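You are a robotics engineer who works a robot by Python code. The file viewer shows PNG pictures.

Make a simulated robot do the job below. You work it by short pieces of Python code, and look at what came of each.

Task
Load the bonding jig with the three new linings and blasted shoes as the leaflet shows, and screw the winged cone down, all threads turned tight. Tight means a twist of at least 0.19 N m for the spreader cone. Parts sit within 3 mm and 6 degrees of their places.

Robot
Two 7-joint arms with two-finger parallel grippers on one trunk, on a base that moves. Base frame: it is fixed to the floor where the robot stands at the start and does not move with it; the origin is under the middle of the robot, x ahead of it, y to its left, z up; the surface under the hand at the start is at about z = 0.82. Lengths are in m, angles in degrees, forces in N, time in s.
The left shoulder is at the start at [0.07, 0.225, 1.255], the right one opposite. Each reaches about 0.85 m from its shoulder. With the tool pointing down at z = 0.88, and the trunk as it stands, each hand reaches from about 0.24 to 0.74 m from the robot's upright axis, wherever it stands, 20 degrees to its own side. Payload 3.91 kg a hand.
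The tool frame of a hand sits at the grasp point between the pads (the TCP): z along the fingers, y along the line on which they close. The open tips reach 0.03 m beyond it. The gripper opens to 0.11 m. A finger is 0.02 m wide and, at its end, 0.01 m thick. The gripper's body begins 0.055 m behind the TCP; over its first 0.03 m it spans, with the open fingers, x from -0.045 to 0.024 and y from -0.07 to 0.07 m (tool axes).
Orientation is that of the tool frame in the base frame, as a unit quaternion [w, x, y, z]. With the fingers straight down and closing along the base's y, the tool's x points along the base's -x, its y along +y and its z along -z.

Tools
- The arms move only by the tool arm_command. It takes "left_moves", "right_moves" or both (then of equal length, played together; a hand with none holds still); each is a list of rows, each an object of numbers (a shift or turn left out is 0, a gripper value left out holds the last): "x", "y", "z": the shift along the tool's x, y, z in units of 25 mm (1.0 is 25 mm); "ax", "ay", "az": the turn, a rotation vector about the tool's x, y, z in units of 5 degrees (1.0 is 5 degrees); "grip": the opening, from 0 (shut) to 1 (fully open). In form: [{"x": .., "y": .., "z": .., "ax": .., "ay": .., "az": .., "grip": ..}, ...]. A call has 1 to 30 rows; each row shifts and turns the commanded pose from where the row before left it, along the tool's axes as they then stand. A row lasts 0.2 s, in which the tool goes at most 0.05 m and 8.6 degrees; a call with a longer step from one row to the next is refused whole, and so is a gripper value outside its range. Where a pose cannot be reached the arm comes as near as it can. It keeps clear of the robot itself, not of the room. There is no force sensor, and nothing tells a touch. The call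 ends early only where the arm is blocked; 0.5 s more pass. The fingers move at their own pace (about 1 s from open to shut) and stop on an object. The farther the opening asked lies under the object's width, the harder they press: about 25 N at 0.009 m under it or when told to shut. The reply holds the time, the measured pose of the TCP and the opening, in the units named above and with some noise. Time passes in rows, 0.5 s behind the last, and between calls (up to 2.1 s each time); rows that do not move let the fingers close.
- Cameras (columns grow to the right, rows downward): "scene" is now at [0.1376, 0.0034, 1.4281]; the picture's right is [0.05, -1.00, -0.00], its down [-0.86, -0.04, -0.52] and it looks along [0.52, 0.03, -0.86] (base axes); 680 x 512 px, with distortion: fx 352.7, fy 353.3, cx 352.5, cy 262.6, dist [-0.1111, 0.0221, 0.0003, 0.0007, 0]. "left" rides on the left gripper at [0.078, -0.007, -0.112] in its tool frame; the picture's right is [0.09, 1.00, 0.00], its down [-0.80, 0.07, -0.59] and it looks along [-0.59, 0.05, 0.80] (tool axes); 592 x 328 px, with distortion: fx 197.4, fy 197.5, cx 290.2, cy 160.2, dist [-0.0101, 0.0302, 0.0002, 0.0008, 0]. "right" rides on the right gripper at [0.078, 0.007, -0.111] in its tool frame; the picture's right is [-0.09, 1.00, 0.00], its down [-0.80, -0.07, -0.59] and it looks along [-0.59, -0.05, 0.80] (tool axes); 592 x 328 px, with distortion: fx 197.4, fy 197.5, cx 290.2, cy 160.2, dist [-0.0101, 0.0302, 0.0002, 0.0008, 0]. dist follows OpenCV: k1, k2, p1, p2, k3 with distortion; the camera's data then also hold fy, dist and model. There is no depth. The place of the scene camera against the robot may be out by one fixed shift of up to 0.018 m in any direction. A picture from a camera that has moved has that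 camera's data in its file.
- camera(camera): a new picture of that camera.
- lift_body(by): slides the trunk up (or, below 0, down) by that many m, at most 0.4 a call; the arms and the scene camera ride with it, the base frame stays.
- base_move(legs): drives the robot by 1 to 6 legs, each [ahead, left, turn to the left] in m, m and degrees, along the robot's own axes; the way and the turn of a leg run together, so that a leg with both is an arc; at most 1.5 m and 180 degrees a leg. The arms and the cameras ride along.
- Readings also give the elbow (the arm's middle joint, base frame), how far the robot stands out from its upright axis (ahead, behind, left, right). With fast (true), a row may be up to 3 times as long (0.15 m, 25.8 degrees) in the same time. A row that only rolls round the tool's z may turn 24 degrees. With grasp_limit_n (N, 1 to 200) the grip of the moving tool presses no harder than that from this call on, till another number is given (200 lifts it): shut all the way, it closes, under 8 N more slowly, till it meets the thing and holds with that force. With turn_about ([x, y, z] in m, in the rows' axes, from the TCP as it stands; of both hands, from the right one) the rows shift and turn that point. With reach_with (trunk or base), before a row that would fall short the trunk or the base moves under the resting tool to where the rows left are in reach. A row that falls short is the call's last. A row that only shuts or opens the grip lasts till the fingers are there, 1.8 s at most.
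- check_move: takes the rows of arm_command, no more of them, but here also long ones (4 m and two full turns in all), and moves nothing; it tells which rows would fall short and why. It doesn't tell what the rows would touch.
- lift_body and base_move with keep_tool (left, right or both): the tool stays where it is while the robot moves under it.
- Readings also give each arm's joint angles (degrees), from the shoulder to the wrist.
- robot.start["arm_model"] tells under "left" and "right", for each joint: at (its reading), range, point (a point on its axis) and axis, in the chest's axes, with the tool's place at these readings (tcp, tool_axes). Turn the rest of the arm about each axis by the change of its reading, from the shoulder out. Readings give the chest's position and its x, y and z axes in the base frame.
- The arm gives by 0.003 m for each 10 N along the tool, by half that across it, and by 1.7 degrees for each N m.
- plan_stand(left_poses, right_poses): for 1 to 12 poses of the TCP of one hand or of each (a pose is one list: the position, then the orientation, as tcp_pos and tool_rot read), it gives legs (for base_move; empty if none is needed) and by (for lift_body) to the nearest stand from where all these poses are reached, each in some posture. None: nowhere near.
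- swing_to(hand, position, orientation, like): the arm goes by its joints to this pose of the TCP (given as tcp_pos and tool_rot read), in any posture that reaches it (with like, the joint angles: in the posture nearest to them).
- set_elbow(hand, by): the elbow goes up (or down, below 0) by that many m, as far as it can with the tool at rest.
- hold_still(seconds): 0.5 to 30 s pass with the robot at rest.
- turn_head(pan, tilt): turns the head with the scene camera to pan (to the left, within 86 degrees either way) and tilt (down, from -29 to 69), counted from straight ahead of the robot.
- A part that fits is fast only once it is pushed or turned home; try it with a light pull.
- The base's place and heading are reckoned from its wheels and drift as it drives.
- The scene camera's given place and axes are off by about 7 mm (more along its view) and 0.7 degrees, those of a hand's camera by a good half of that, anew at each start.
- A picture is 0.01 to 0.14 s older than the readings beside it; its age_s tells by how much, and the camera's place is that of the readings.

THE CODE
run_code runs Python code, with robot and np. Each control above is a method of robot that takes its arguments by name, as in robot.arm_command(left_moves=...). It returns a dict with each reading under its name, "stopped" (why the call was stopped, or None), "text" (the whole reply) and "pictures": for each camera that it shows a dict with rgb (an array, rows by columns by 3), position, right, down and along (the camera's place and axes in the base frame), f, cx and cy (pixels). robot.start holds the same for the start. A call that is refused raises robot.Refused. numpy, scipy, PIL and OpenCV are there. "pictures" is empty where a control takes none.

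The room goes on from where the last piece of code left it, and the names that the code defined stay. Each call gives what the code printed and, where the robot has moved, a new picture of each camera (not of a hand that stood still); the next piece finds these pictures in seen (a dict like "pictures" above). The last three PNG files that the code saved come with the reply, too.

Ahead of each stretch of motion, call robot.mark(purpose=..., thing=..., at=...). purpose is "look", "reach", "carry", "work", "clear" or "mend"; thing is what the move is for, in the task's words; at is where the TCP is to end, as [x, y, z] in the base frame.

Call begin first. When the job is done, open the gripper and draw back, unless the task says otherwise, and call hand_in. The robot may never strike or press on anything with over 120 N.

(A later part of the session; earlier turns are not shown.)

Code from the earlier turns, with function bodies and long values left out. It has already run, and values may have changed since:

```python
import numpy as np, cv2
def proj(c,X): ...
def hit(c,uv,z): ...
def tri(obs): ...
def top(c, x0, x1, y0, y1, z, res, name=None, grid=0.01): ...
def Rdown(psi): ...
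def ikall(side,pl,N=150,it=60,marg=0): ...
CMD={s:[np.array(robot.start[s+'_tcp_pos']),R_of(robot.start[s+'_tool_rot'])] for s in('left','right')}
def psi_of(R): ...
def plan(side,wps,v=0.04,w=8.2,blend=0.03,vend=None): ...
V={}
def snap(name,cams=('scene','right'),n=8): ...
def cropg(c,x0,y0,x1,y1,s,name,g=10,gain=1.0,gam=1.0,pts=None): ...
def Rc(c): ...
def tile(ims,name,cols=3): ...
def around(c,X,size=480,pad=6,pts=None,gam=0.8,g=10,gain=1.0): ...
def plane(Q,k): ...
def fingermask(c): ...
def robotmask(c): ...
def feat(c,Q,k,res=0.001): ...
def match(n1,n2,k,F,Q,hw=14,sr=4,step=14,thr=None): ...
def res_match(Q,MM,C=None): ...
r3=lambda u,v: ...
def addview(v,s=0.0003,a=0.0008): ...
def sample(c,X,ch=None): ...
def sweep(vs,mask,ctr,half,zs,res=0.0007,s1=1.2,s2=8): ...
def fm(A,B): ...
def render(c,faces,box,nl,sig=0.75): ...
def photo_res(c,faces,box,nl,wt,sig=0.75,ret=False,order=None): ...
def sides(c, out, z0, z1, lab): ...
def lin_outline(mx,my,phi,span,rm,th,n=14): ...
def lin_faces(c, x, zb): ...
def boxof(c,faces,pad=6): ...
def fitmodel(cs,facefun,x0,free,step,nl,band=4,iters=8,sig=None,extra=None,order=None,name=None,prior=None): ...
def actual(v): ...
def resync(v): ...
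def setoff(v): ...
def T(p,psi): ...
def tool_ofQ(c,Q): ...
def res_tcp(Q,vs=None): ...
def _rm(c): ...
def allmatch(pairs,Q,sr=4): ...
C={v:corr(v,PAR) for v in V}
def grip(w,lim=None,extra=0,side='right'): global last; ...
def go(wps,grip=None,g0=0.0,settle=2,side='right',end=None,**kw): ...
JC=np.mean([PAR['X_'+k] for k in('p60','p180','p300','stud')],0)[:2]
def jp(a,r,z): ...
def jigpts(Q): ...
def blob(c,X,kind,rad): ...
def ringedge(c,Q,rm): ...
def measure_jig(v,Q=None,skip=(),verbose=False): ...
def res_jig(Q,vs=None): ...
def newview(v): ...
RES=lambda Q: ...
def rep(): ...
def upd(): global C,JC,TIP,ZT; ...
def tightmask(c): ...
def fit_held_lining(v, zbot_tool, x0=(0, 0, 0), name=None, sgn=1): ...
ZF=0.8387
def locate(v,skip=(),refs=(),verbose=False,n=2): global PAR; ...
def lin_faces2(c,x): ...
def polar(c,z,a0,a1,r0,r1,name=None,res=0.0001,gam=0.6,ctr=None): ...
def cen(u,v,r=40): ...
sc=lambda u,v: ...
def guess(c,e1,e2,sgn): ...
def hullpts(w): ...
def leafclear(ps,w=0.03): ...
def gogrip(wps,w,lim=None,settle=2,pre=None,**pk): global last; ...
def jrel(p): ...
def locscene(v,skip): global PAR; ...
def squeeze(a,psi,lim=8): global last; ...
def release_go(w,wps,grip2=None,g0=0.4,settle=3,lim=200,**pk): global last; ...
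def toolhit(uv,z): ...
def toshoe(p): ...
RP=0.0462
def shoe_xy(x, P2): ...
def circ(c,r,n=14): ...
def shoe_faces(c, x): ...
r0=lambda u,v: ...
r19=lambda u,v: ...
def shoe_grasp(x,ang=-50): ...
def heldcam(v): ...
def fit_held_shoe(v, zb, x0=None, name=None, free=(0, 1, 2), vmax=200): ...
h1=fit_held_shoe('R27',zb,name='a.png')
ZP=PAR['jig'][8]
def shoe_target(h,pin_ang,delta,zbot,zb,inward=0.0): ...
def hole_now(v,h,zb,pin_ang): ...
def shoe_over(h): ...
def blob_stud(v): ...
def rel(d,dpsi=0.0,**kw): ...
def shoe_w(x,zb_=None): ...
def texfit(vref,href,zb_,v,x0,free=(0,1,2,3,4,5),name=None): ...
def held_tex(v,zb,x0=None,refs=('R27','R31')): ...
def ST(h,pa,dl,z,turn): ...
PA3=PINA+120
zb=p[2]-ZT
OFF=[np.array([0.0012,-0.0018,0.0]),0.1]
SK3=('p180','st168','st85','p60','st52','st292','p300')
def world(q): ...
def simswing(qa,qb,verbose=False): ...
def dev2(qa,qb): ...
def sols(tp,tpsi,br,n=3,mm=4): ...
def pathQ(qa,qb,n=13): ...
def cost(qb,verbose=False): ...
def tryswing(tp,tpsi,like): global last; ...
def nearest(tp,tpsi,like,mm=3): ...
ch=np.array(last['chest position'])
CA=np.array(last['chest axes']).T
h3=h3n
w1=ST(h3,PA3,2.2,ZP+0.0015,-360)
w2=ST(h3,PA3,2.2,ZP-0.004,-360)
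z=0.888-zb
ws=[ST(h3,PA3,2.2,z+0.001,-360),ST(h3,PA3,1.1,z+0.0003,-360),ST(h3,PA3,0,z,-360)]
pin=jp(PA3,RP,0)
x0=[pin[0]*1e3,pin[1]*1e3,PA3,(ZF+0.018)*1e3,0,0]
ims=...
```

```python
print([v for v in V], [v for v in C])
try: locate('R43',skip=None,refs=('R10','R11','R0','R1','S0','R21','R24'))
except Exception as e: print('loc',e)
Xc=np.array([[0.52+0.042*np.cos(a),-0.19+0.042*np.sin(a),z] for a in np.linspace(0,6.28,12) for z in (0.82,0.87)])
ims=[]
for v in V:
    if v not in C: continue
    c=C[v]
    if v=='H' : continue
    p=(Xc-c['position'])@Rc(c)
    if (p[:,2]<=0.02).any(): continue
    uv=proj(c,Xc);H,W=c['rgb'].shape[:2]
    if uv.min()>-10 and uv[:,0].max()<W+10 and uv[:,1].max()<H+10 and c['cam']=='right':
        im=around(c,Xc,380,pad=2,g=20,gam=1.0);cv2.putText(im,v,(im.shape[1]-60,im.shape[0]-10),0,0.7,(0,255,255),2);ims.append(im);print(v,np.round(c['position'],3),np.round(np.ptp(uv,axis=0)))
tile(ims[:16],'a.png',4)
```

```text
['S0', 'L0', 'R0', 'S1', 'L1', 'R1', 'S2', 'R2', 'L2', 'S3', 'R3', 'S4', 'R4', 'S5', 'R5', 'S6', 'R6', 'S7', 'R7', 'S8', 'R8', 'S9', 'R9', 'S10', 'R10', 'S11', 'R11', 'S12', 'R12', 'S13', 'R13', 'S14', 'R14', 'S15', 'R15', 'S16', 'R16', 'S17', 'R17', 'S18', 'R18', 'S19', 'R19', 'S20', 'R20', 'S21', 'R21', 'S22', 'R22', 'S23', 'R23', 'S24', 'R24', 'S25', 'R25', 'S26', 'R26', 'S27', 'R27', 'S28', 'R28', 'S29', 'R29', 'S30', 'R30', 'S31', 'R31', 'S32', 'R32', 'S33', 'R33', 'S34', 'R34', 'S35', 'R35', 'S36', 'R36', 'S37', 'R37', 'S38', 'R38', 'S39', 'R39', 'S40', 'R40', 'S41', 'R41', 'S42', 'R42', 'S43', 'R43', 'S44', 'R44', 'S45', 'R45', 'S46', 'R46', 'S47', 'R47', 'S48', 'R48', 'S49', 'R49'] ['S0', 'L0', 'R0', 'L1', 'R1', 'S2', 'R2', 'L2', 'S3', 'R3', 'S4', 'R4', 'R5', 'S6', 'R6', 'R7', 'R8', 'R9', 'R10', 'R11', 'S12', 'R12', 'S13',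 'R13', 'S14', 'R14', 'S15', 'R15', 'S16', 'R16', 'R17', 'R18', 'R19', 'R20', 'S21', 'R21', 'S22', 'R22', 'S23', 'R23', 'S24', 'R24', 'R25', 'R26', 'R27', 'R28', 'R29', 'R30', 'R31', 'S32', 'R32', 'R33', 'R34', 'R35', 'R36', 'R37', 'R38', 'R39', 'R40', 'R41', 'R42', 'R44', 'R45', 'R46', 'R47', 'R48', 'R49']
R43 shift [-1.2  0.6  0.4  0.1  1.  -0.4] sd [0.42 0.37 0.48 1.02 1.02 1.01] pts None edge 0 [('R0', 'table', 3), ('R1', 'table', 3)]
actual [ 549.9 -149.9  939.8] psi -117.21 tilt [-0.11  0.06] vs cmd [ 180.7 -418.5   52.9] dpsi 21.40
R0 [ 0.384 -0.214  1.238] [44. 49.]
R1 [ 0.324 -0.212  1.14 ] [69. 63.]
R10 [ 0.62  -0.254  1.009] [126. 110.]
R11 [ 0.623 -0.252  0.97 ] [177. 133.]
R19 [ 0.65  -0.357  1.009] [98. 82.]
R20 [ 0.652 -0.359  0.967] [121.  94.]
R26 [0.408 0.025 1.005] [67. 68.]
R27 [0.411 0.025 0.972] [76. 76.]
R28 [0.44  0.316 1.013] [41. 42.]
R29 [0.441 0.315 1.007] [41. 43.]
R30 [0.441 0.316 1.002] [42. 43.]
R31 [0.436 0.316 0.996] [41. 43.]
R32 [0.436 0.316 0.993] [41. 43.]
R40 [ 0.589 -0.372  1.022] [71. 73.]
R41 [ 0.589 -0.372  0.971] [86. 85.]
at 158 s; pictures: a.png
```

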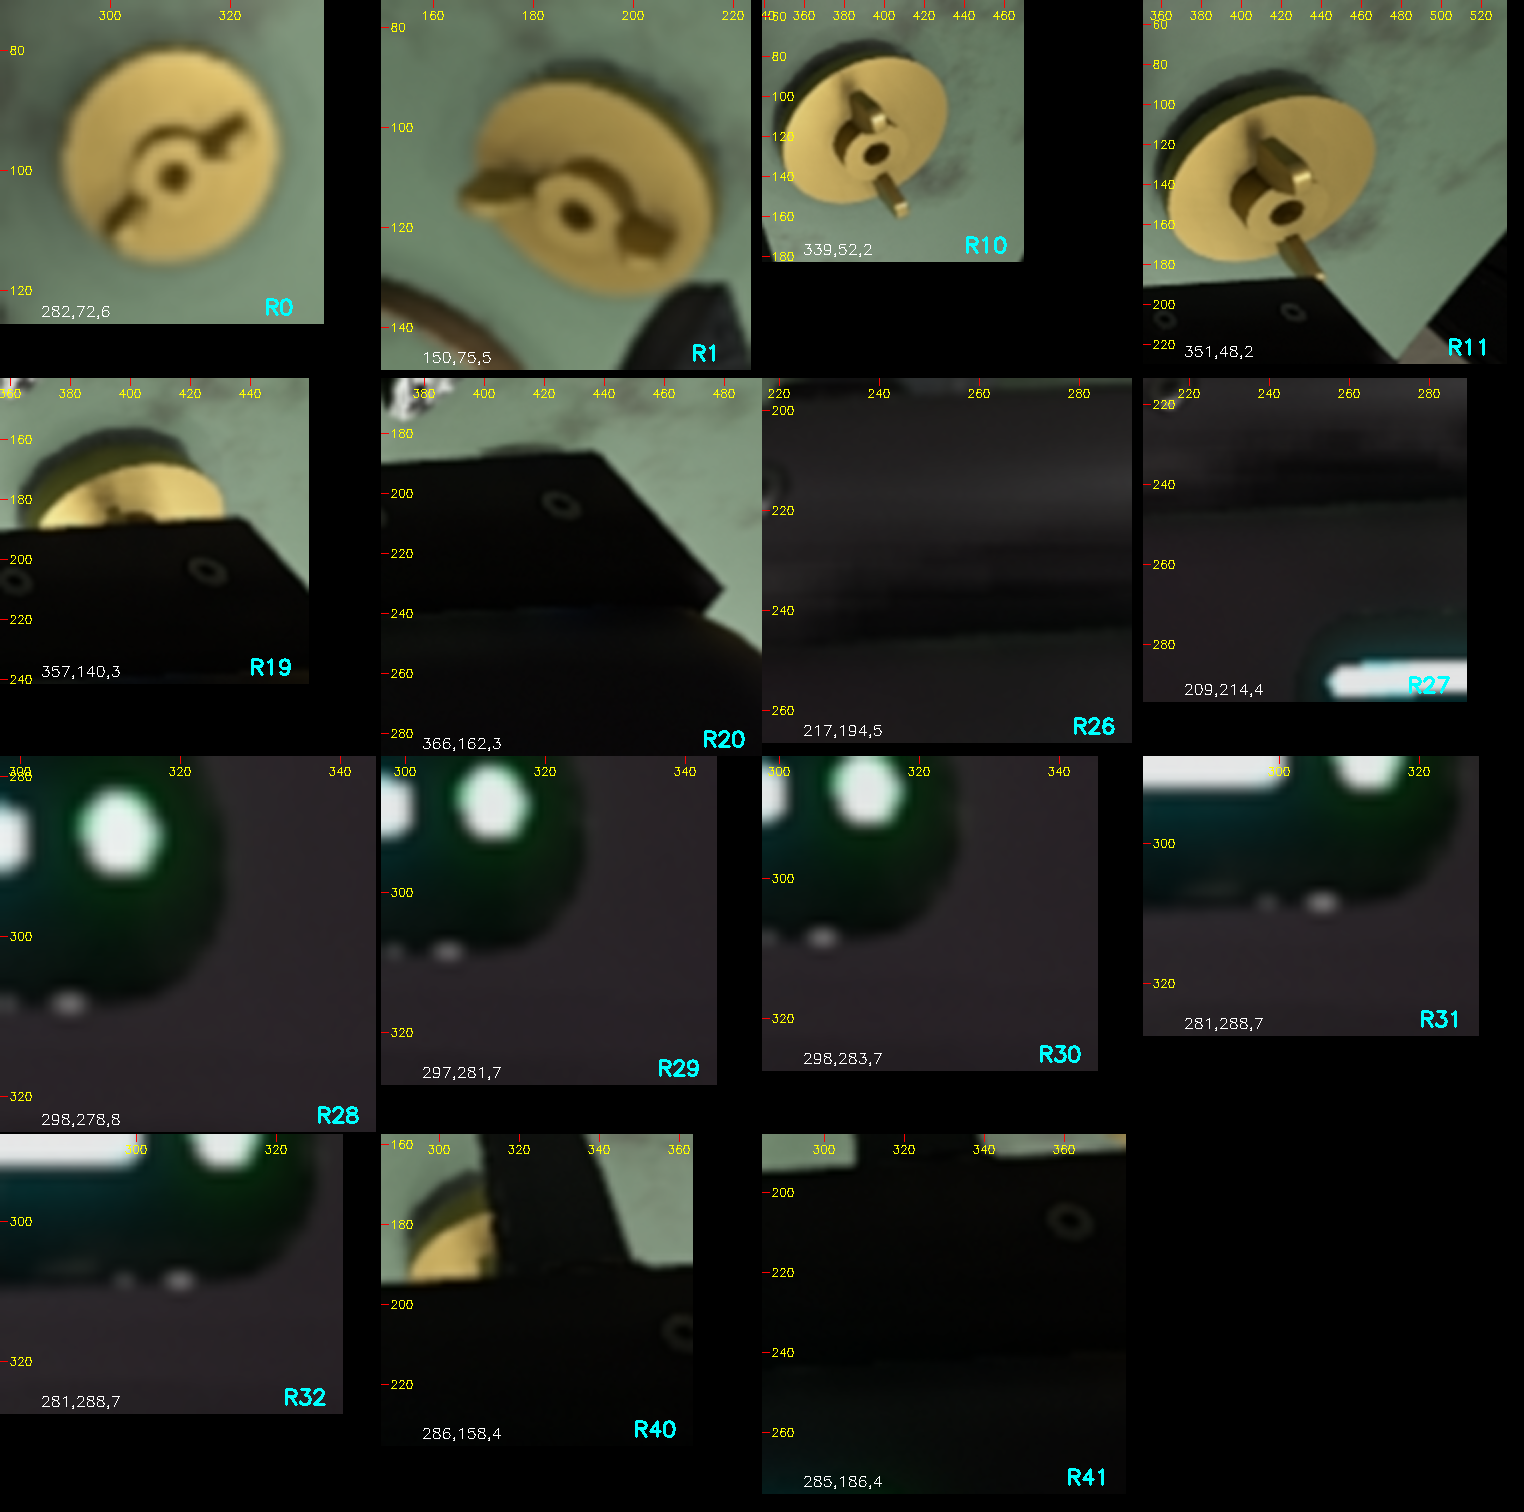

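```python
print(CMD['right'][0],psi_of(CMD['right'][1]))
ims=[cropg(C['R10'],345,68,440,165,8,None,10),cropg(C['R11'],358,78,472,192,7,None,10),cropg(C['R43'],250,4,345,100,8,None,10),cropg(C['R1'],160,82,222,138,12,None,10)]
tile(ims,'a.png',2)
```

```text
[0.36916445 0.26858132 0.8869    ] -138.60646228603625
at 158 s; pictures: a.png
```

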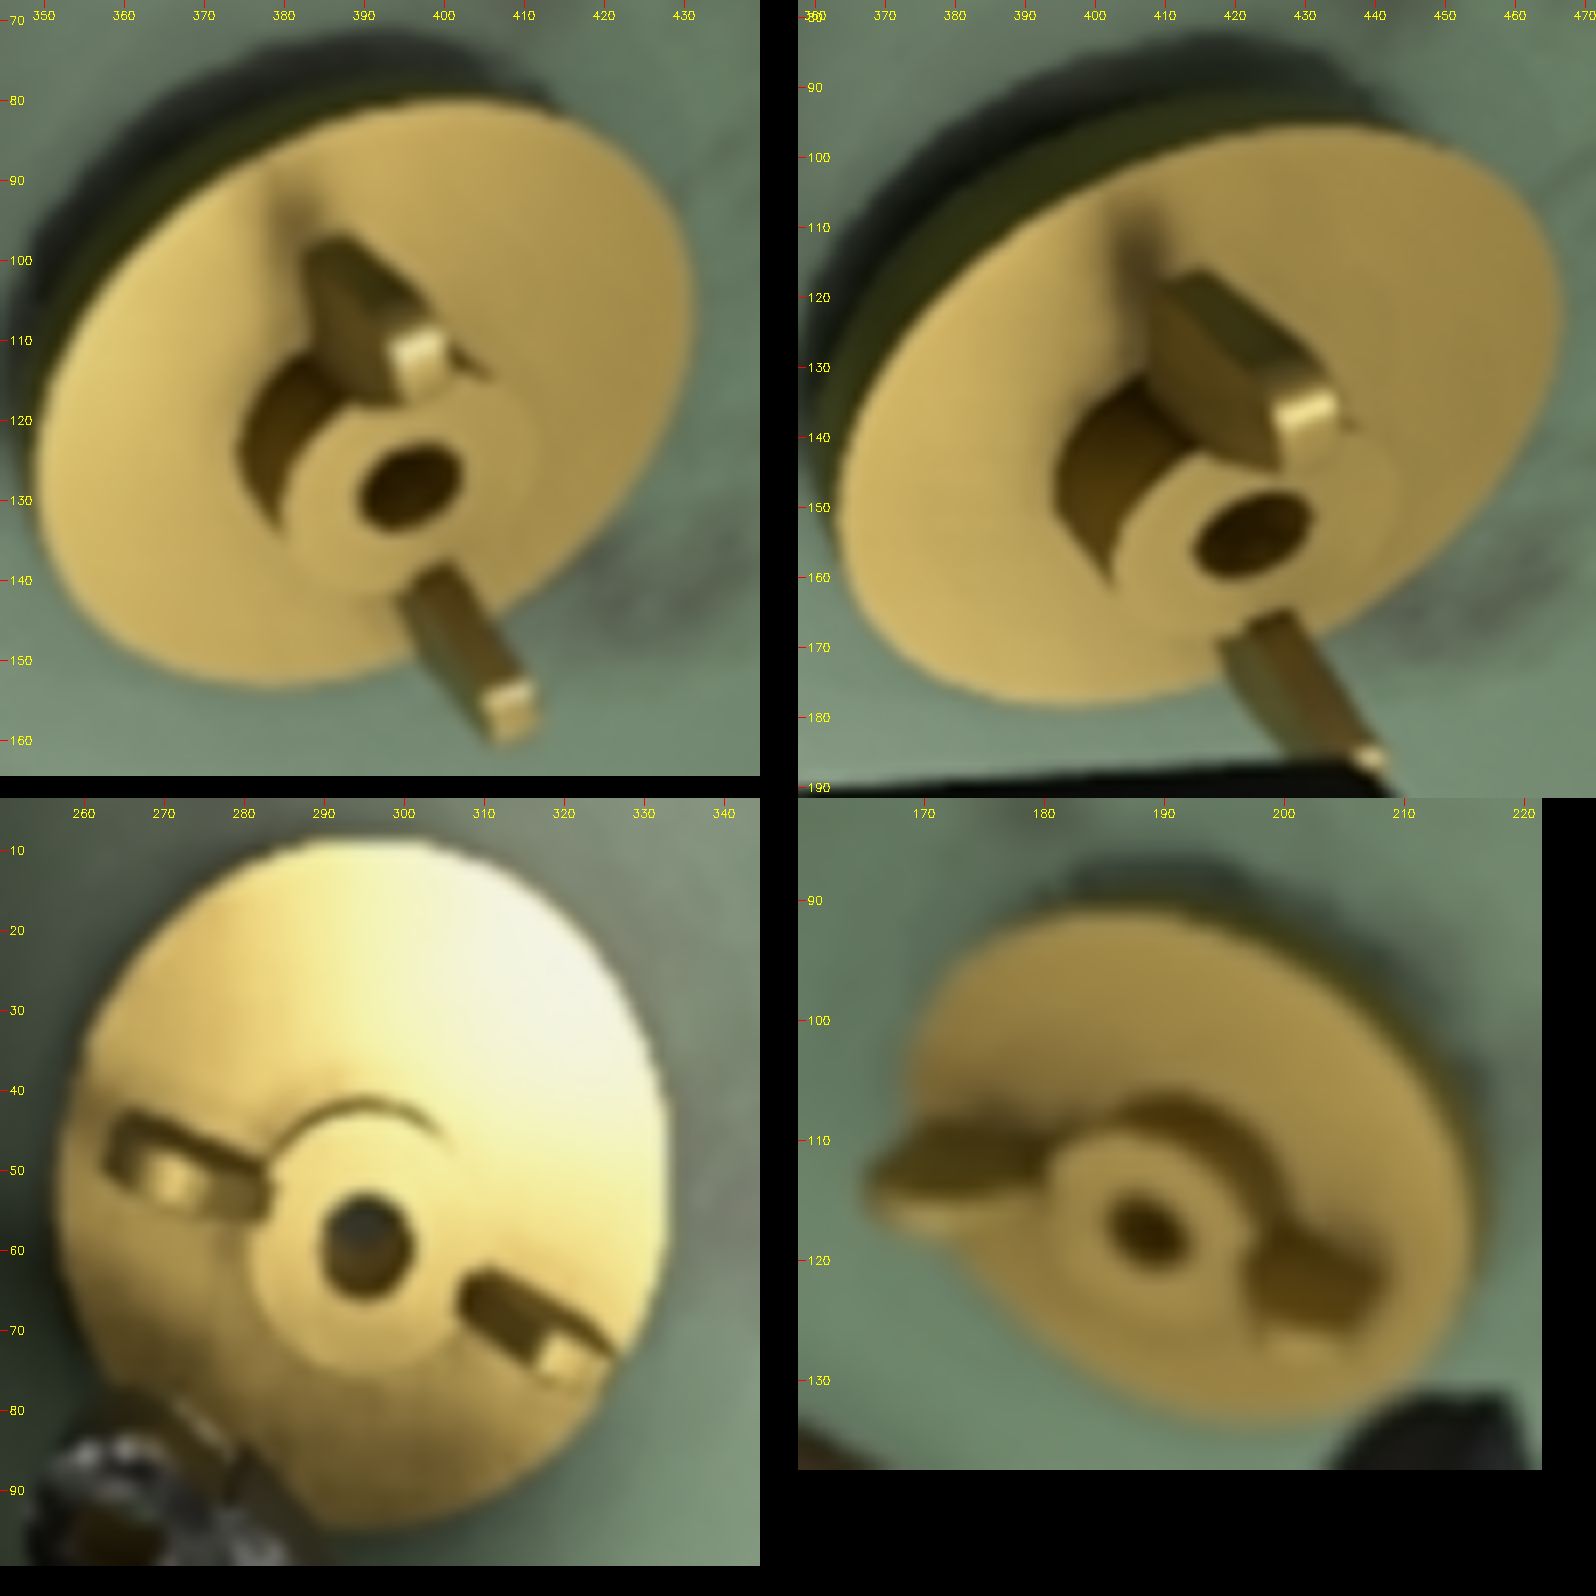

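```python
print(tri([(C['R10'],(395.8,128.4)),(C['R11'],(422.4,153.9)),(C['R43'],(295.3,59.6)),(C['R1'],(188.8,118.0)),(C['R0'],(310.6,101.2))]))
print(tri([(C['R10'],(397.3,113.0)),(C['R11'],(430.5,139)),(C['R43'],(271.5,51.3))]))
print(tri([(C['R10'],(408.5,156.5)),(C['R43'],(319.5,74))]))
def conefaces(c,x):
    # x: cx,cy,z0, heading, Rtop, Hdisc, Rbot, rhub, Hhub, rhole, wing half thickness, wing centre r, wing centre h, wing a, wing b, lean
    cx,cy,z0=x[0]/1e3,x[1]/1e3,x[2]/1e3;th=np.radians(x[3]);Rt,Hd,Rb,rh,Hh,ro,t,wr,wh,wa,wb=np.array(x[4:15])/1e3;ln=np.radians(x[15])
    a=np.linspace(0,2*np.pi,48,endpoint=False);ci=lambda r,z:np.c_[cx+r*np.cos(a),cy+r*np.sin(a),np.full(48,z)]
    fs=[];A=ci(Rb,z0);B=ci(Rt,z0+Hd)
    for i in range(48): j=(i+1)%48;fs.append((1,np.array([A[i],A[j],B[j],B[i]])))
    fs.append((2,B))
    u=np.array([np.cos(th),np.sin(th),0]);n=np.array([-u[1],u[0],0]);o=np.array([cx,cy,z0]);zz=np.array([0,0,1.])
    def wing(s,part):
        b=np.linspace(0,2*np.pi,24,endpoint=False);e=np.c_[wa*np.cos(b),wb*np.sin(b)]@np.array([[np.cos(ln),-np.sin(ln)],[np.sin(ln),np.cos(ln)]])+[wr,wh]
        e[:,1]=np.maximum(e[:,1],Hd);ins=(e[:,0]<rh-0.0003)&(e[:,1]<Hh);e[ins,0]=rh-0.0003
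        P=o+s*e[:,:1]*u+e[:,1:]*zz;out=[];sd=np.sign((c['position']-o)@n)
        for i in range(24):
            j=(i+1)%24;d=e[j]-e[i];nn=s*d[1]*u-d[0]*zz
            if nn@(c['position']-P[i])>0: out.append((6 if nn[2]>0.9*np.linalg.norm(nn) else 7,np.array([P[i]-t*n,P[j]-t*n,P[j]+t*n,P[i]+t*n])))
        out.append((8,P+sd*t*n));return out
    s=np.sign((c['position']-o)@u)
    fs+=wing(-s,0)
    fs+=sides(c,ci(rh,0)[:,:2],z0+Hd,z0+Hh,3);fs.append((4,ci(rh,z0+Hh)));fs.append((5,ci(ro,z0+Hh)))
    fs+=wing(s,1)
    return fs
```

```text
(array([ 0.52151212, -0.18587064,  0.85627019]), [array([-0.08, -0.13]), array([ 0.1 , -0.22]), array([0.7 , 0.58]), array([-0.2, -0.2]), array([-0.04,  0.14])])
(array([ 0.53401215, -0.20393167,  0.8693747 ]), [array([0.02, 0.14]), array([-0.13, -0.04]), array([-0.05, -0.13])])
(array([ 0.50940712, -0.16836282,  0.8715497 ]), [array([ 0.25, -0.3 ]), array([0.03, 0.4 ])])
at 158 s; pictures: none, as the robot has not moved
```

```python
x0=[521.5,-185.9,820.8,-55.3,37,22,33,13,35.5,5,2.6,20,37,8,13.5,15]
cs=[C[v] for v in ('R10','R11','R43','R1','R0')]
def ex(c):
    m=np.ones(c['rgb'].shape[:2],np.uint8)*_rm(c)
    if c is C['R43']: m[76:,:292]=0
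    if c is C['R1']: m[129:,200:]=0
    return m
xc=fitmodel(cs,conefaces,x0,[0,1,3,4,5,7,8,9,10,11,12,13,14,15],[.3,.3,.3,.7,.3,.4,.4,.3,.4,.3,.2,.4,.4,.4,.4,2],9,band=3,iters=10,extra=ex,name='a.png',order=[2,1,2,1,1,0,0,0,0])
```

```text
fit [ 521.81 -186.05  820.8   -54.66   35.69   20.96   33.     12.95   35.91    5.19    2.1    20.4    34.29    8.65   15.54   10.93] rms 9.4 sd [0.02 0.02 0.05 0.02 0.05 0.03 0.04 0.03 0.02 0.05 0.08 0.04 0.06 0.18]
at 158 s; pictures: a.png
```

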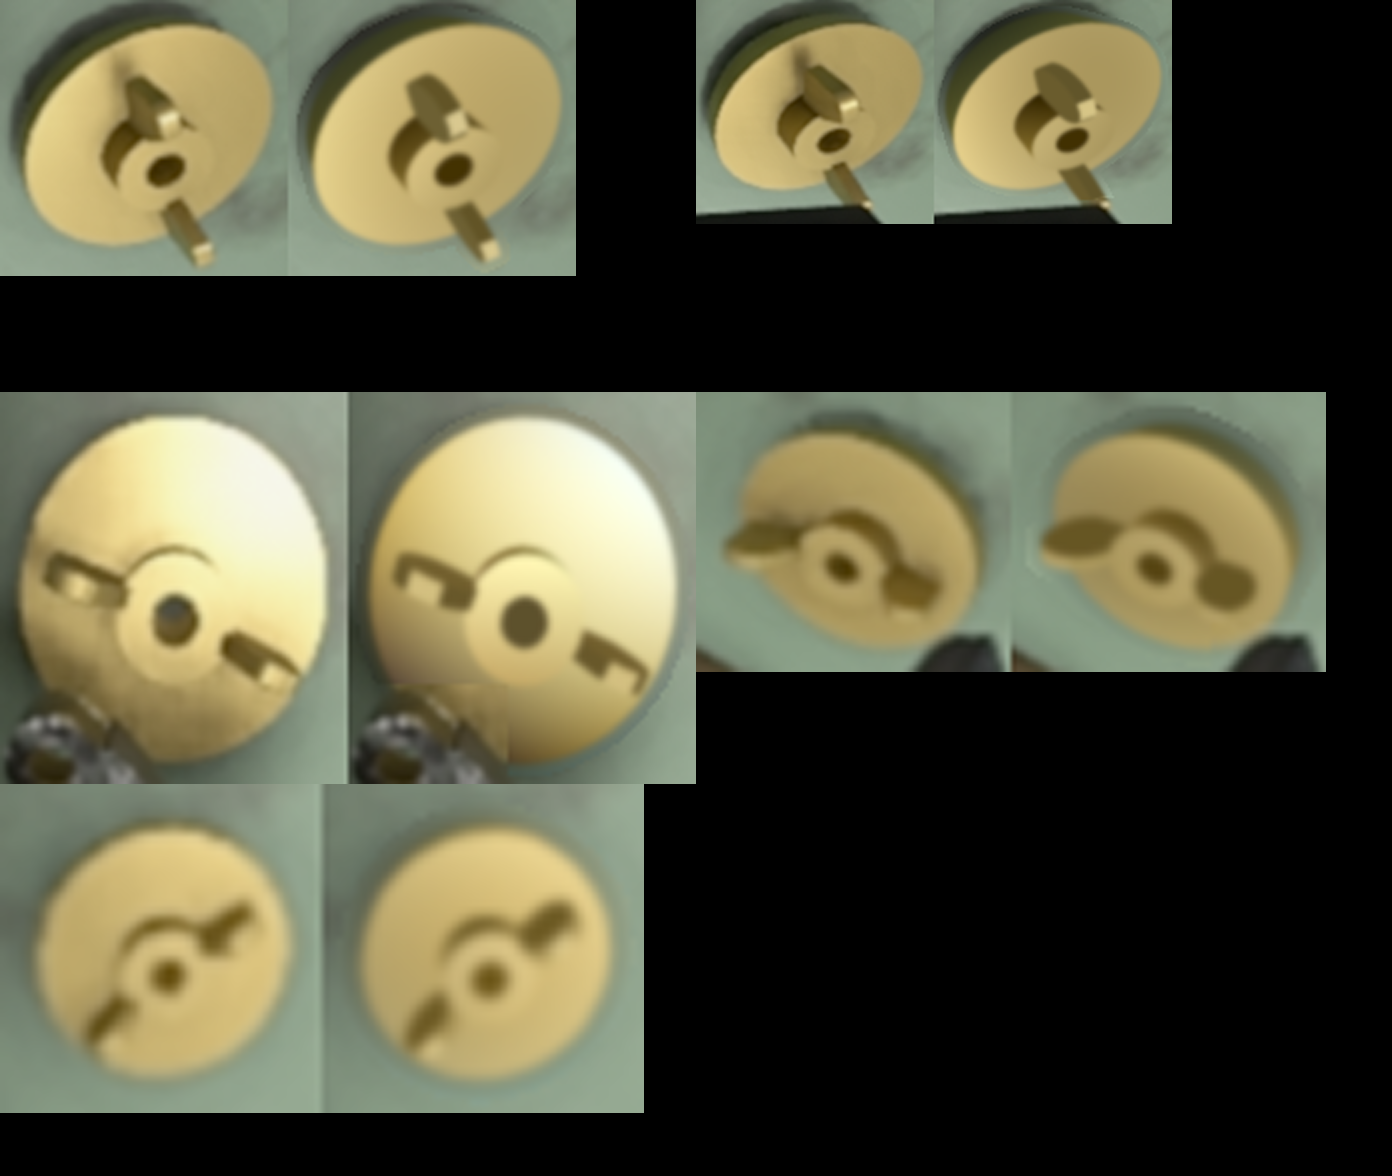

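```python
CC=np.array([xc[0],xc[1]])/1e3;CH=xc[3]
for dz in (0,0.05):
  for tp in ([CC[0],CC[1],0.874],[CC[0],CC[1],0.895],[CC[0],CC[1],0.92],[0.50,-0.155,0.905],[0.49,-0.10,0.93],[JC[0],JC[1],0.93],[JC[0],JC[1],0.893]):
    Q,E,ps_,mg=ikall('right',CA.T@(np.array(tp)-ch-[0,0,dz]),N=400,it=45)
    a=np.where((Q[:,1]<90)&(Q[:,4]<0)&(E[:,2]>-0.1)&(mg>0.5))[0];s=''
    for ez in (-0.03,0.0,0.02):
        if len(a): i=a[np.argmin(abs(E[a,2]-ez))];s+=' | %s ez %.3f psi0 %.0f'%(np.round(Q[i,:5]),E[i,2],(ps_[i]+Q[i,6]+19.6+180)%360-180)
    print(dz,np.round(tp,3),s)
for z in (0.892,0.93):
    print(z,[ (a,round(leafclear([(np.array([JC[0],JC[1],z]),Rdown(a))],0.07),3)) for a in range(-150,211,30)])
im=top(C['S0'] if False else C['R49'],0.30,0.50,0.13,0.33,0.857,0.0003,'b.png')
c=V['S49'];cropg(c,255,190,500,300,6,'a.png',20)
```

```text
0 [ 0.522 -0.186  0.874]  | [  2.  86. -24. 114. -72.] ez -0.029 psi0 -47 | [ 120.   87. -146.  115.  -66.] ez 0.001 psi0 -45 | [ 121.   87. -146.  115.  -66.] ez 0.001 psi0 -45
0 [ 0.522 -0.186  0.895]  | [-13.  85.  -4. 116. -77.] ez -0.029 psi0 -46 | [ 126.   89. -146.  117.  -72.] ez -0.004 psi0 -44 | [ 126.   89. -146.  117.  -72.] ez -0.004 psi0 -44
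0 [ 0.522 -0.186  0.92 ]  | [-38.  88.  24. 118. -79.] ez -0.014 psi0 -44 | [-65.  89.  51. 119. -78.] ez -0.007 psi0 -44 | [-65.  89.  51. 119. -78.] ez -0.007 psi0 -44
0 [ 0.5   -0.155  0.905]  | [  6.  85. -22. 123. -79.] ez -0.030 psi0 -38 | [ 117.   87. -137.  123.  -73.] ez 0.000 psi0 -36 | [ 125.   87. -146.  123.  -72.] ez 0.004 psi0 -36
0 [ 0.49 -0.1   0.93]  | [ 68.  80. -80. 128. -83.] ez -0.023 psi0 -23 | [  94.   79. -109.  128.  -78.] ez 0.000 psi0 -23 | [ 112.   78. -128.  129.  -74.] ez 0.019 psi0 -22
0 [0.401 0.233 0.93 ]  | [ 85.   9. -97. 102. -83.] ez -0.024 psi0 23 | [  90.    8. -102.  103.  -78.] ez 0.000 psi0 25 | [  94.    7. -105.  104.  -75.] ez 0.017 psi0 26
0 [0.401 0.233 0.893]  | [  85.    7. -103.  100.  -77.] ez -0.031 psi0 22 | [  91.    6. -110.  101.  -71.] ez 0.000 psi0 25 | [  95.    4. -114.  102.  -66.] ez 0.022 psi0 27
0.05 [ 0.522 -0.186  0.874]  | [ 50.  84. -82. 109. -61.] ez -0.030 psi0 -49 | [ 103.   81. -140.  110.  -55.] ez -0.000 psi0 -45 | [ 108.   80. -145.  110.  -53.] ez 0.004 psi0 -45
0.05 [ 0.522 -0.186  0.895]  | [ 30.  85. -57. 111. -66.] ez -0.031 psi0 -48 | [ 105.   84. -137.  112.  -60.] ez -0.001 psi0 -45 | [ 113.   83. -146.  112.  -58.] ez 0.005 psi0 -45
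0.05 [ 0.522 -0.186  0.92 ]  | [  9.  86. -31. 114. -71.] ez -0.028 psi0 -47 | [ 116.   87. -142.  115.  -65.] ez -0.000 psi0 -45 | [ 120.   86. -146.  115.  -65.] ez 0.002 psi0 -45
0.05 [ 0.5   -0.155  0.905]  | [ 42.  84. -69. 118. -68.] ez -0.030 psi0 -41 | [ 106.   82. -137.  119.  -61.] ez 0.002 psi0 -38 | [ 114.   81. -146.  119.  -59.] ez 0.010 psi0 -37
0.05 [ 0.49 -0.1   0.93]  | [ 70.  78. -93. 123. -73.] ez -0.029 psi0 -27 | [  95.   76. -120.  124.  -68.] ez -0.002 psi0 -25 | [ 108.   73. -135.  124.  -63.] ez 0.018 psi0 -24
0.05 [0.401 0.233 0.93 ]  | [  85.    7. -106.   99.  -74.] ez -0.030 psi0 22 | [  91.    5. -113.  100.  -67.] ez 0.001 psi0 25 | [  95.    3. -117.  101.  -63.] ez 0.021 psi0 27
0.05 [0.401 0.233 0.893]  | [  86.    4. -114.   96.  -66.] ez -0.029 psi0 21 | [  91.    1. -120.   97.  -60.] ez -0.001 psi0 25 | [  96.   -2. -126.   98.  -53.] ez 0.023 psi0 29
0.892 [(-150, np.float64(0.072)), (-120, np.float64(0.057)), (-90, np.float64(0.052)), (-60, np.float64(0.052)), (-30, np.float64(0.059)), (0, np.float64(0.055)), (30, np.float64(0.053)), (60, np.float64(0.057)), (90, np.float64(0.052)), (120, np.float64(0.052)), (150, np.float64(0.059)), (180, np.float64(0.076)), (210, np.float64(0.072))]
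0.93 [(-150, np.float64(0.091)), (-120, np.float64(0.076)), (-90, np.float64(0.071)), (-60, np.float64(0.071)), (-30, np.float64(0.078)), (0, np.float64(0.074)), (30, np.float64(0.072)), (60, np.float64(0.076)), (90, np.float64(0.071)), (120, np.float64(0.071)), (150, np.float64(0.078)), (180, np.float64(0.095)), (210, np.float64(0.091))]
at 158 s; pictures: b.png, a.png
```

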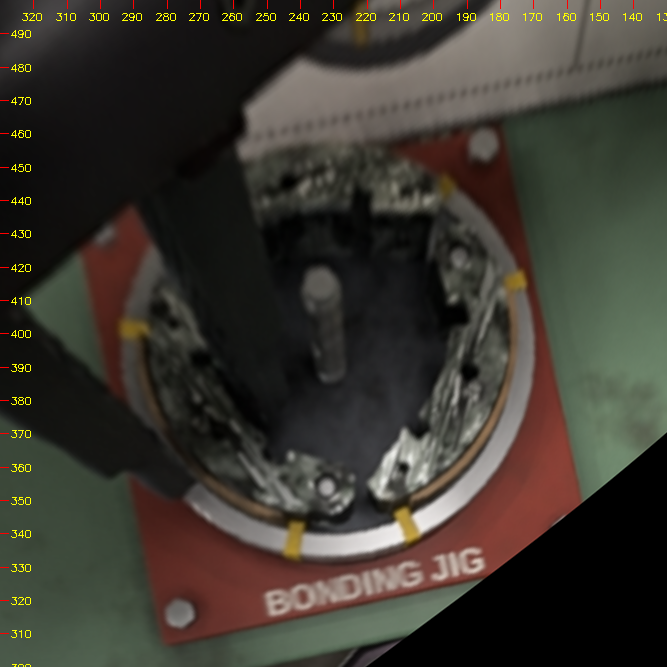

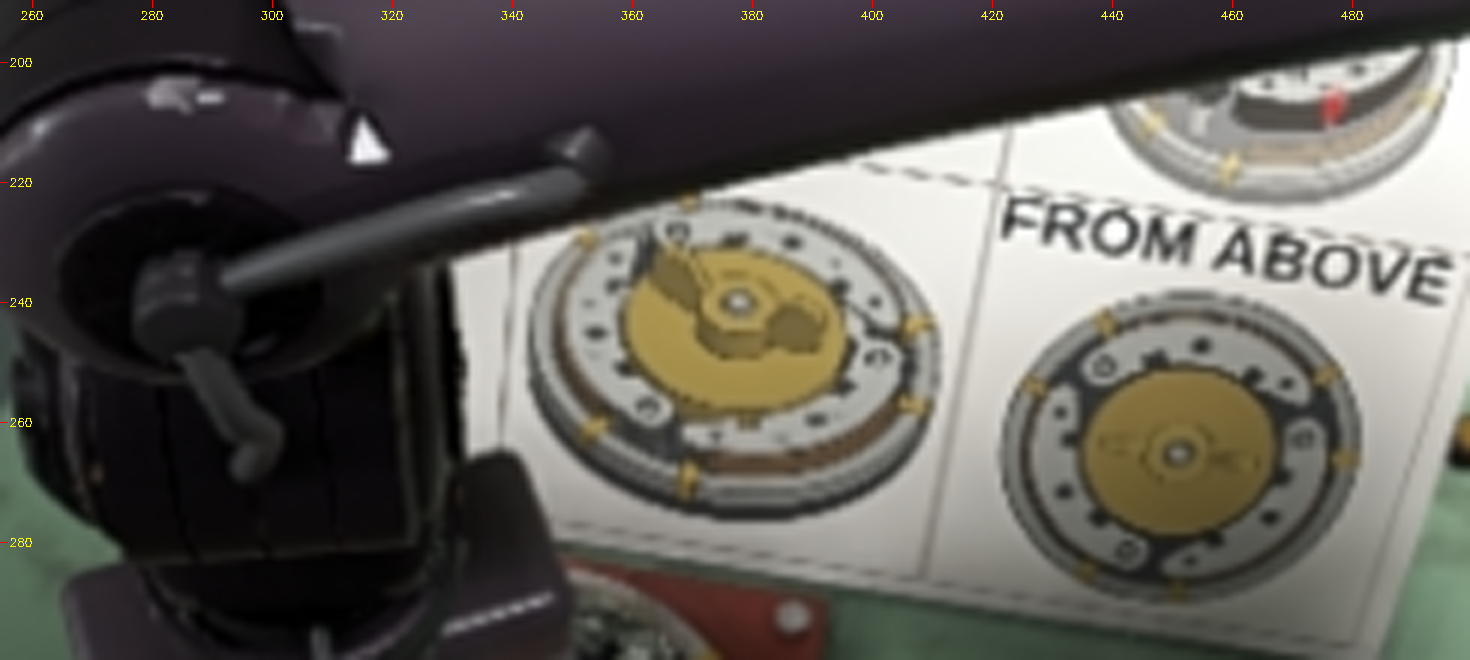

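```python
for dz in (0.08,0.11):
  for tp in ([CC[0],CC[1],0.874],[CC[0],CC[1],0.91],[0.50,-0.155,0.905],[0.49,-0.10,0.93],[JC[0],JC[1],0.93],[JC[0],JC[1],0.893]):
    Q,E,ps_,mg=ikall('right',CA.T@(np.array(tp)-ch-[0,0,dz]),N=400,it=45)
    a=np.where((Q[:,1]<90)&(Q[:,4]<0)&(E[:,2]>-0.1)&(mg>0.5))[0];s=''
    for ez in (-0.06,-0.03,0.0):
        if len(a): i=a[np.argmin(abs(E[a,2]-ez))];s+=' | %s ez %.3f psi0 %.0f'%(np.round(Q[i,:6]),E[i,2],(ps_[i]+Q[i,6]+19.6+180)%360-180)
    print(dz,np.round(tp,3),s)
```

```text
0.08 [ 0.522 -0.186  0.874]  | [ 23.  79. -56. 104. -61. -17.] ez -0.060 psi0 -53 | [  68.   81. -107.  106.  -54.  -13.] ez -0.030 psi0 -49 | [ 100.   76. -144.  106.  -46.   -9.] ez 0.000 psi0 -44
0.08 [ 0.522 -0.186  0.91 ]  | [  4.  80. -30. 109. -69. -17.] ez -0.060 psi0 -52 | [ 46.  84. -77. 110. -63. -13.] ez -0.030 psi0 -49 | [ 105.   82. -140.  111.  -56.  -10.] ez 0.000 psi0 -45
0.08 [ 0.5   -0.155  0.905]  | [ 17.  80. -45. 114. -68. -20.] ez -0.061 psi0 -45 | [ 60.  82. -93. 114. -61. -16.] ez -0.031 psi0 -42 | [ 102.   78. -139.  115.  -54.  -13.] ez 0.001 psi0 -39
0.08 [ 0.49 -0.1   0.93]  | [ 45.  75. -70. 119. -74. -21.] ez -0.062 psi0 -32 | [  73.   75. -102.  120.  -67.  -17.] ez -0.031 psi0 -29 | [  99.   72. -132.  121.  -59.  -14.] ez 0.005 psi0 -26
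0.08 [0.401 0.233 0.93 ]  | [  80.    6. -107.   96.  -73.  -11.] ez -0.054 psi0 19 | [  85.    5. -112.   97.  -68.   -7.] ez -0.030 psi0 21 | [  92.    2. -119.   98.  -61.   -2.] ez 0.001 psi0 25
0.08 [0.401 0.233 0.893]  | [  80.    4. -113.   92.  -66.  -11.] ez -0.061 psi0 17 | [  86.    1. -121.   93.  -60.   -6.] ez -0.031 psi0 21 | [  91.   -2. -126.   94.  -54.   -2.] ez -0.007 psi0 25
0.11 [ 0.522 -0.186  0.874]  | [ 40.  77. -79. 101. -54. -16.] ez -0.061 psi0 -54 | [  77.   76. -122.  102.  -46.  -11.] ez -0.030 psi0 -48 | [  95.   70. -146.  102.  -39.   -8.] ez -0.005 psi0 -43
0.11 [ 0.522 -0.186  0.91 ]  | [ 20.  80. -52. 105. -62. -17.] ez -0.060 psi0 -53 | [  67.   81. -104.  106.  -55.  -13.] ez -0.029 psi0 -49 | [ 100.   77. -142.  107.  -49.   -9.] ez -0.001 psi0 -45
0.11 [ 0.5   -0.155  0.905]  | [ 32.  79. -67. 110. -61. -20.] ez -0.061 psi0 -47 | [  73.   78. -113.  111.  -54.  -16.] ez -0.029 psi0 -43 | [  99.   73. -144.  112.  -46.  -13.] ez -0.000 psi0 -38
0.11 [ 0.49 -0.1   0.93]  | [ 55.  74. -87. 116. -66. -21.] ez -0.058 psi0 -33 | [  77.   72. -113.  116.  -60.  -18.] ez -0.031 psi0 -31 | [  96.   68. -135.  117.  -53.  -15.] ez 0.000 psi0 -27
0.11 [0.401 0.233 0.93 ]  | [  79.    5. -111.   92.  -68.  -12.] ez -0.063 psi0 17 | [  84.    2. -118.   94.  -63.   -7.] ez -0.037 psi0 20 | [  92.   -2. -126.   95.  -54.   -1.] ez -0.001 psi0 26
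0.11 [0.401 0.233 0.893]  | [  80.    1. -120.   88.  -60.   -9.] ez -0.061 psi0 17 | [  86.   -4. -128.   90.  -52.   -3.] ez -0.029 psi0 23 | [  93.   -9. -136.   91.  -43.    2.] ez 0.000 psi0 29
at 158 s; pictures: none, as the robot has not moved
```

```python
robot.mark(purpose='clear',thing='blasted shoe',at=[0.370,0.266,0.988])
r=robot.lift_body(by=0.10);last=r;print(r['stopped'],r['right_tcp_pos'],r['right_joint angles'],r['chest position'])
CMD['right'][0]=CMD['right'][0]+[0,0,0.10]
ch=np.array(last['chest position']);CA=np.array(last['chest axes']).T
snap('50')
OFF[0]=np.array([0.001,-0.0015,0.001]);OFF[1]=-0.15
wps=[(np.array([0.44,0.05,0.97]),-100),(np.array([0.497,-0.13,0.925]),-60),T([CC[0],CC[1],0.896],CH)]
ps=plan('right',wps);print(len(ps),leafclear(ps,0.046))
robot.mark(purpose='reach',thing='winged cone',at=[float(CC[0]),float(CC[1]),0.874])
r=go(wps,grip=0.046,g0=0.2,settle=3)
snap('51')
```

```text
None [0.3707, 0.2676, 0.986] [86.2, -1.8, -106.2, 95.8, -74.6, -5.4, 165.8] [0.0788, 0.0839, 1.3571]
14 0.08367385523609848
t 163.7 stopped None p [ 522.8 -186.5  895.9] psi -54.8 zaxis [0.0009 0.0018] w 45.6 err [ 2.  -1.9  0.9] q [82.4, 79.7, -123.1, 106.4, -50.6, -12.0, 7.2] chest [0.0785, 0.0804, 1.3605]
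at 164 s; pictures: scene, right, left
```

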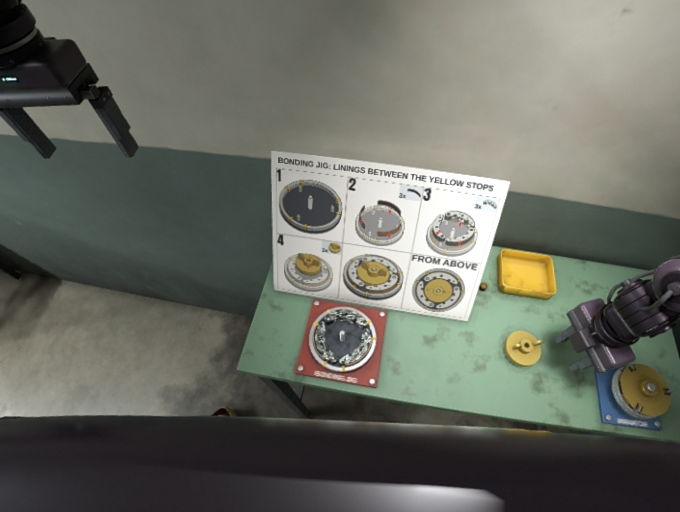

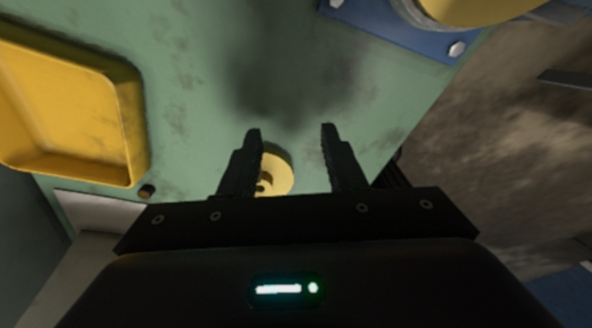

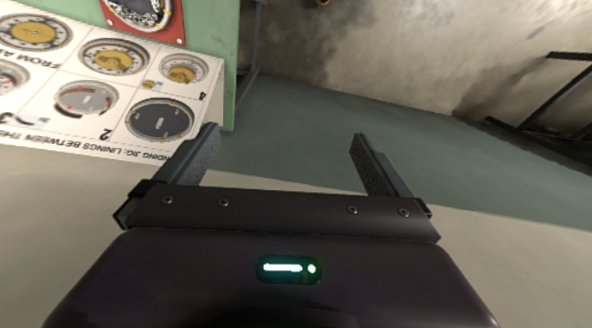

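```python
ims=[]
for v in ('S49','S50','S51'):
    c=V[v];im=top(c,0.40,0.70,-0.36,0.02,0.842,0.0007,None,grid=0.05);ims.append(im);print(v,c['position'])
tile(ims,'a.png',3)
c=V['R51'];cropg(c,200,110,380,210,7,'b.png',20,gam=0.8)
print(hit(V['R51'],[(263,187)],0.8567),hit(V['S51'],[(526,345)],0.8567))
```

```text
S49 [0.2014 0.1316 1.4323]
S50 [0.2021 0.1324 1.5295]
S51 [0.202  0.1282 1.5337]
[[ 0.51284501 -0.11427457  0.8567    ]] [[ 0.53428653 -0.11388416  0.8567    ]]
at 164 s; pictures: a.png, b.png
```

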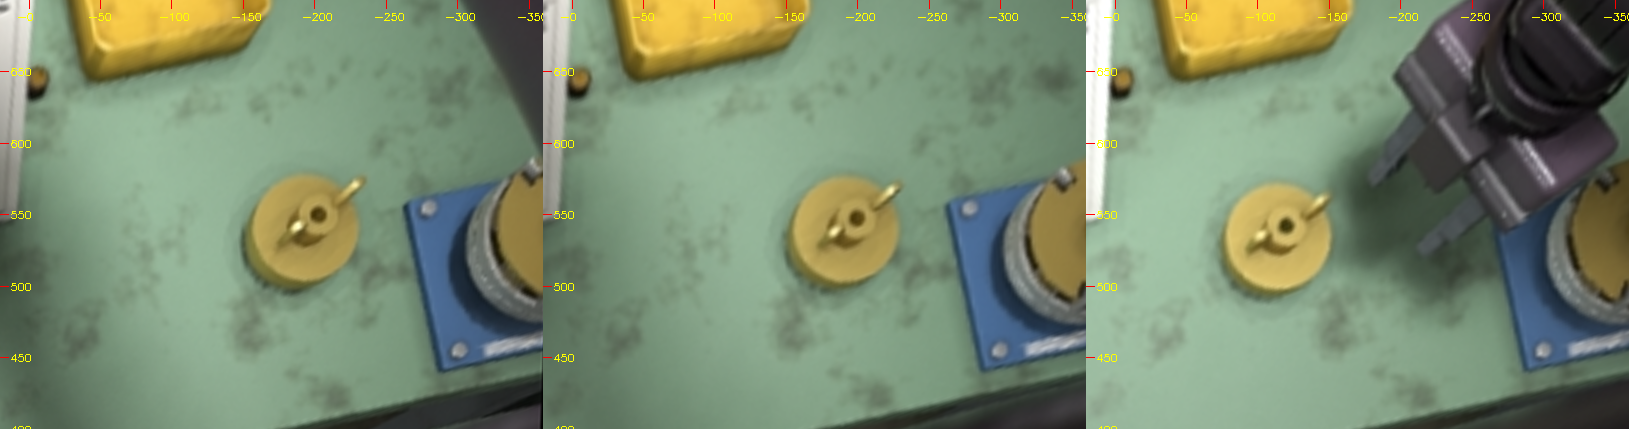

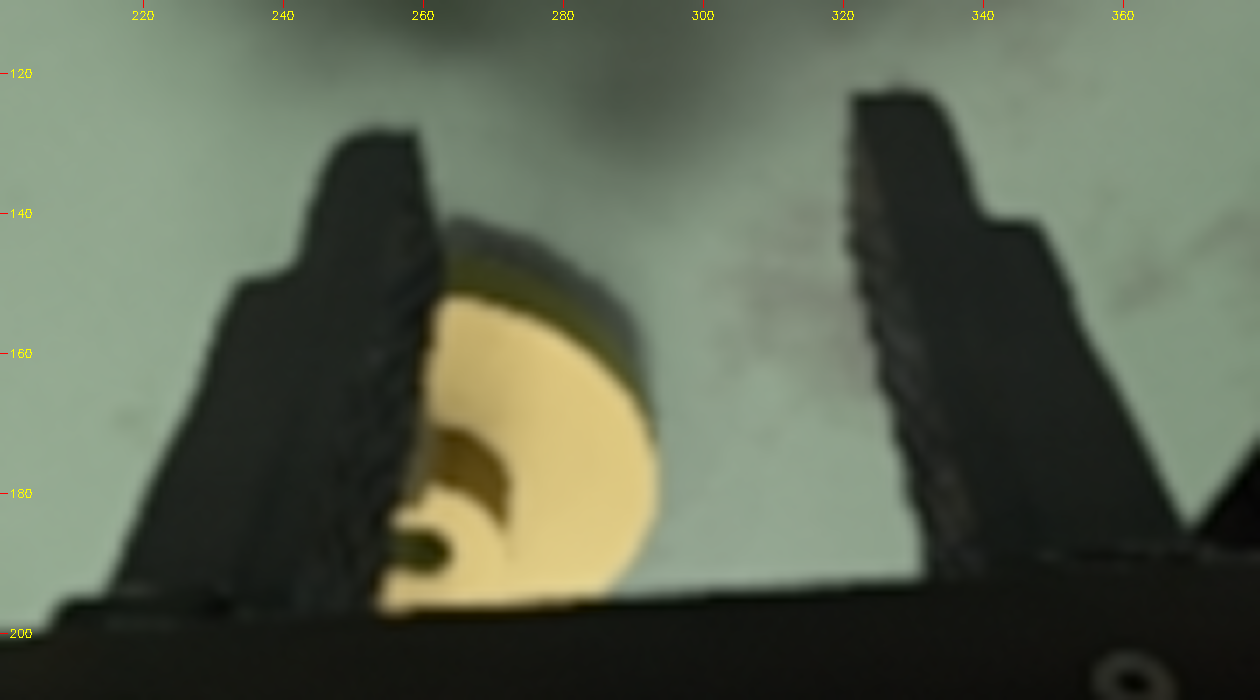

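```python
locate('R51',skip=None,refs=('R10','R11','R0','R1','S0','R43','R24'))
SKALL=('p180','p60','p300')
for v in ('S50','S51'):
    try: locate(v,skip=SKALL,refs=('S2','S24','R24'))
    except Exception as e: print(v,e)
x=xc.copy();x[:2]=[515,-111]
xa=fitmodel([C['S50']],conefaces,xc,[0,1,3],[.3,.3,.3,.7],9,band=3,iters=6,extra=lambda c:np.ones(c['rgb'].shape[:2],np.uint8),order=[2,1,2,0,0,0,0,0,0])
xs=fitmodel([C['S51']],conefaces,x,[0,1,3],[.3,.3,.3,.7],9,band=3,iters=8,extra=lambda c:np.ones(c['rgb'].shape[:2],np.uint8),name='a.png',order=[2,1,2,0,0,0,0,0,0])
xr=fitmodel([C['R51']],conefaces,xs,[0,1],[.3,.3,.3,.7],9,band=3,iters=8,extra=tightmask,name='b.png',order=[2,1,2,0,0,0,0,0,0])
```

```text
R51 shift [ 0.5  0.3 -0.1 -0.4  0.5  0.1] sd [0.56 0.54 0.53 1.06 1.09 1.03] pts None edge 0 []
actual [ 522.6 -187.   896.1] psi -54.79 tilt [0.18 0.18] vs cmd [ 1.8 -2.5  1.1] dpsi -0.28
S50 shift [-0.1 -0.1 -0.1  0.2  0.3  0.2] sd [0.56 0.53 0.41 0.69 0.79 0.58] pts ['st326', 'st168', 'st203', 'st292', 'bnl', 'bnr', 'bfr'] edge 53 [('S2', 'table', 23), ('S24', 'table', 25), ('S2', 'leaf', 31), ('S24', 'leaf', 40)]
S51 shift [ 0.   0.2 -0.1  0.1  0.5 -0.2] sd [0.5  0.49 0.29 0.59 0.73 0.5 ] pts ['st326', 'st52', 'st85', 'st168', 'st203', 'st292', 'bfl', 'bnl', 'bnr', 'bfr'] edge 69 [('S2', 'table', 26), ('S24', 'table', 25), ('S2', 'leaf', 96), ('S24', 'leaf', 53)]
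fit [ 520.23 -185.56  820.8   -55.73   35.69   20.96   33.     12.95   35.91    5.19    2.1    20.4    34.29    8.65   15.54   10.93] rms 8.2 sd [0.08 0.08 0.31]
fit [ 515.49 -110.22  820.8   -60.11   35.69   20.96   33.     12.95   35.91    5.19    2.1    20.4    34.29    8.65   15.54   10.93] rms 7.8 sd [0.07 0.07 0.27]
fit [ 516.97 -112.29  820.8   -60.11   35.69   20.96   33.     12.95   35.91    5.19    2.1    20.4    34.29    8.65   15.54   10.93] rms 6.4 sd [0.05 0.04]
at 164 s; pictures: a.png, b.png
```

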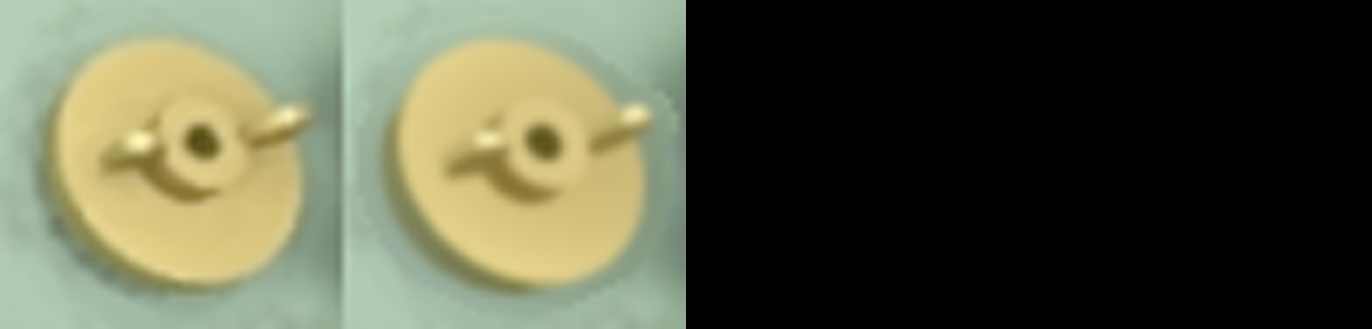

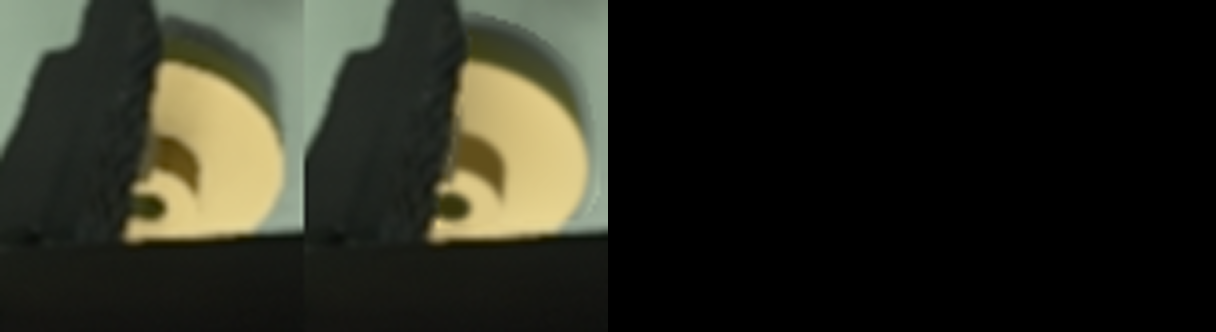

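```python
CC=np.array([0.5170,-0.1118]);CH=-59.2
setoff('R51');OFF[0][:2]=[0.0015,-0.001]
p=CMD['right'][0]
wps=[(p+[0,0.006,0.019],-55),T([CC[0],CC[1],0.915],CH),T([CC[0],CC[1],0.893],CH)]
ps=plan('right',wps,v=0.02,blend=0.012);print(len(ps),leafclear(ps,0.046),np.round([q[0] for q in ps],3))
robot.mark(purpose='reach',thing='winged cone',at=[float(CC[0]),float(CC[1]),0.874])
r=go(wps,v=0.02,blend=0.012,settle=3)
snap('52')
locate('R52',skip=None,refs=('R10','R11','R0','R1','S0','R43','R51'))
x=xr.copy();x[:2]=CC*1e3;x[3]=CH
xr=fitmodel([C['R52']],conefaces,x,[0,1,3],[.3,.3,.3,.7],9,band=3,iters=8,extra=tightmask,name='b.png',order=[2,1,2,0,0,0,0,0,0])
```

```text
actual [ 522.6 -187.   896.1] psi -54.79 tilt [0.18 0.18] vs cmd [ 1.8 -2.5  1.1] dpsi -0.28
7 0.06512918607207195 [[ 0.521 -0.182  0.903]
 [ 0.52  -0.17   0.914]
 [ 0.519 -0.153  0.914]
 [ 0.517 -0.136  0.914]
 [ 0.516 -0.119  0.914]
 [ 0.516 -0.111  0.9  ]
 [ 0.516 -0.111  0.892]]
t 165.8 stopped None p [ 516.4 -111.4  893.1] psi -59.2 zaxis [ 0. -0.] w 45.6 err [ 0.9 -0.6  1.2] q [79.0, 69.0, -119.3, 108.6, -52.8, -15.6, 24.1] chest [0.0785, 0.0808, 1.3605]
R52 shift [-0.4  0.4 -0.2 -0.4  0.2  0.1] sd [0.32 0.19 0.46 1.05 1.01 1.01] pts None edge 0 [('R10', 'table', 5), ('R11', 'table', 6), ('R0', 'table', 12), ('R1', 'table', 12)]
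actual [ 516.2 -112.7  893.7] psi -59.26 tilt [-0.    0.09] vs cmd [ 0.7 -1.9  1.8] dpsi -0.34
fit [ 516.73 -110.84  820.8   -60.27   35.69   20.96   33.     12.95   35.91    5.19    2.1    20.4    34.29    8.65   15.54   10.93] rms 9.3 sd [0.05 0.06 0.18]
at 166 s; pictures: scene, right, b.png
```

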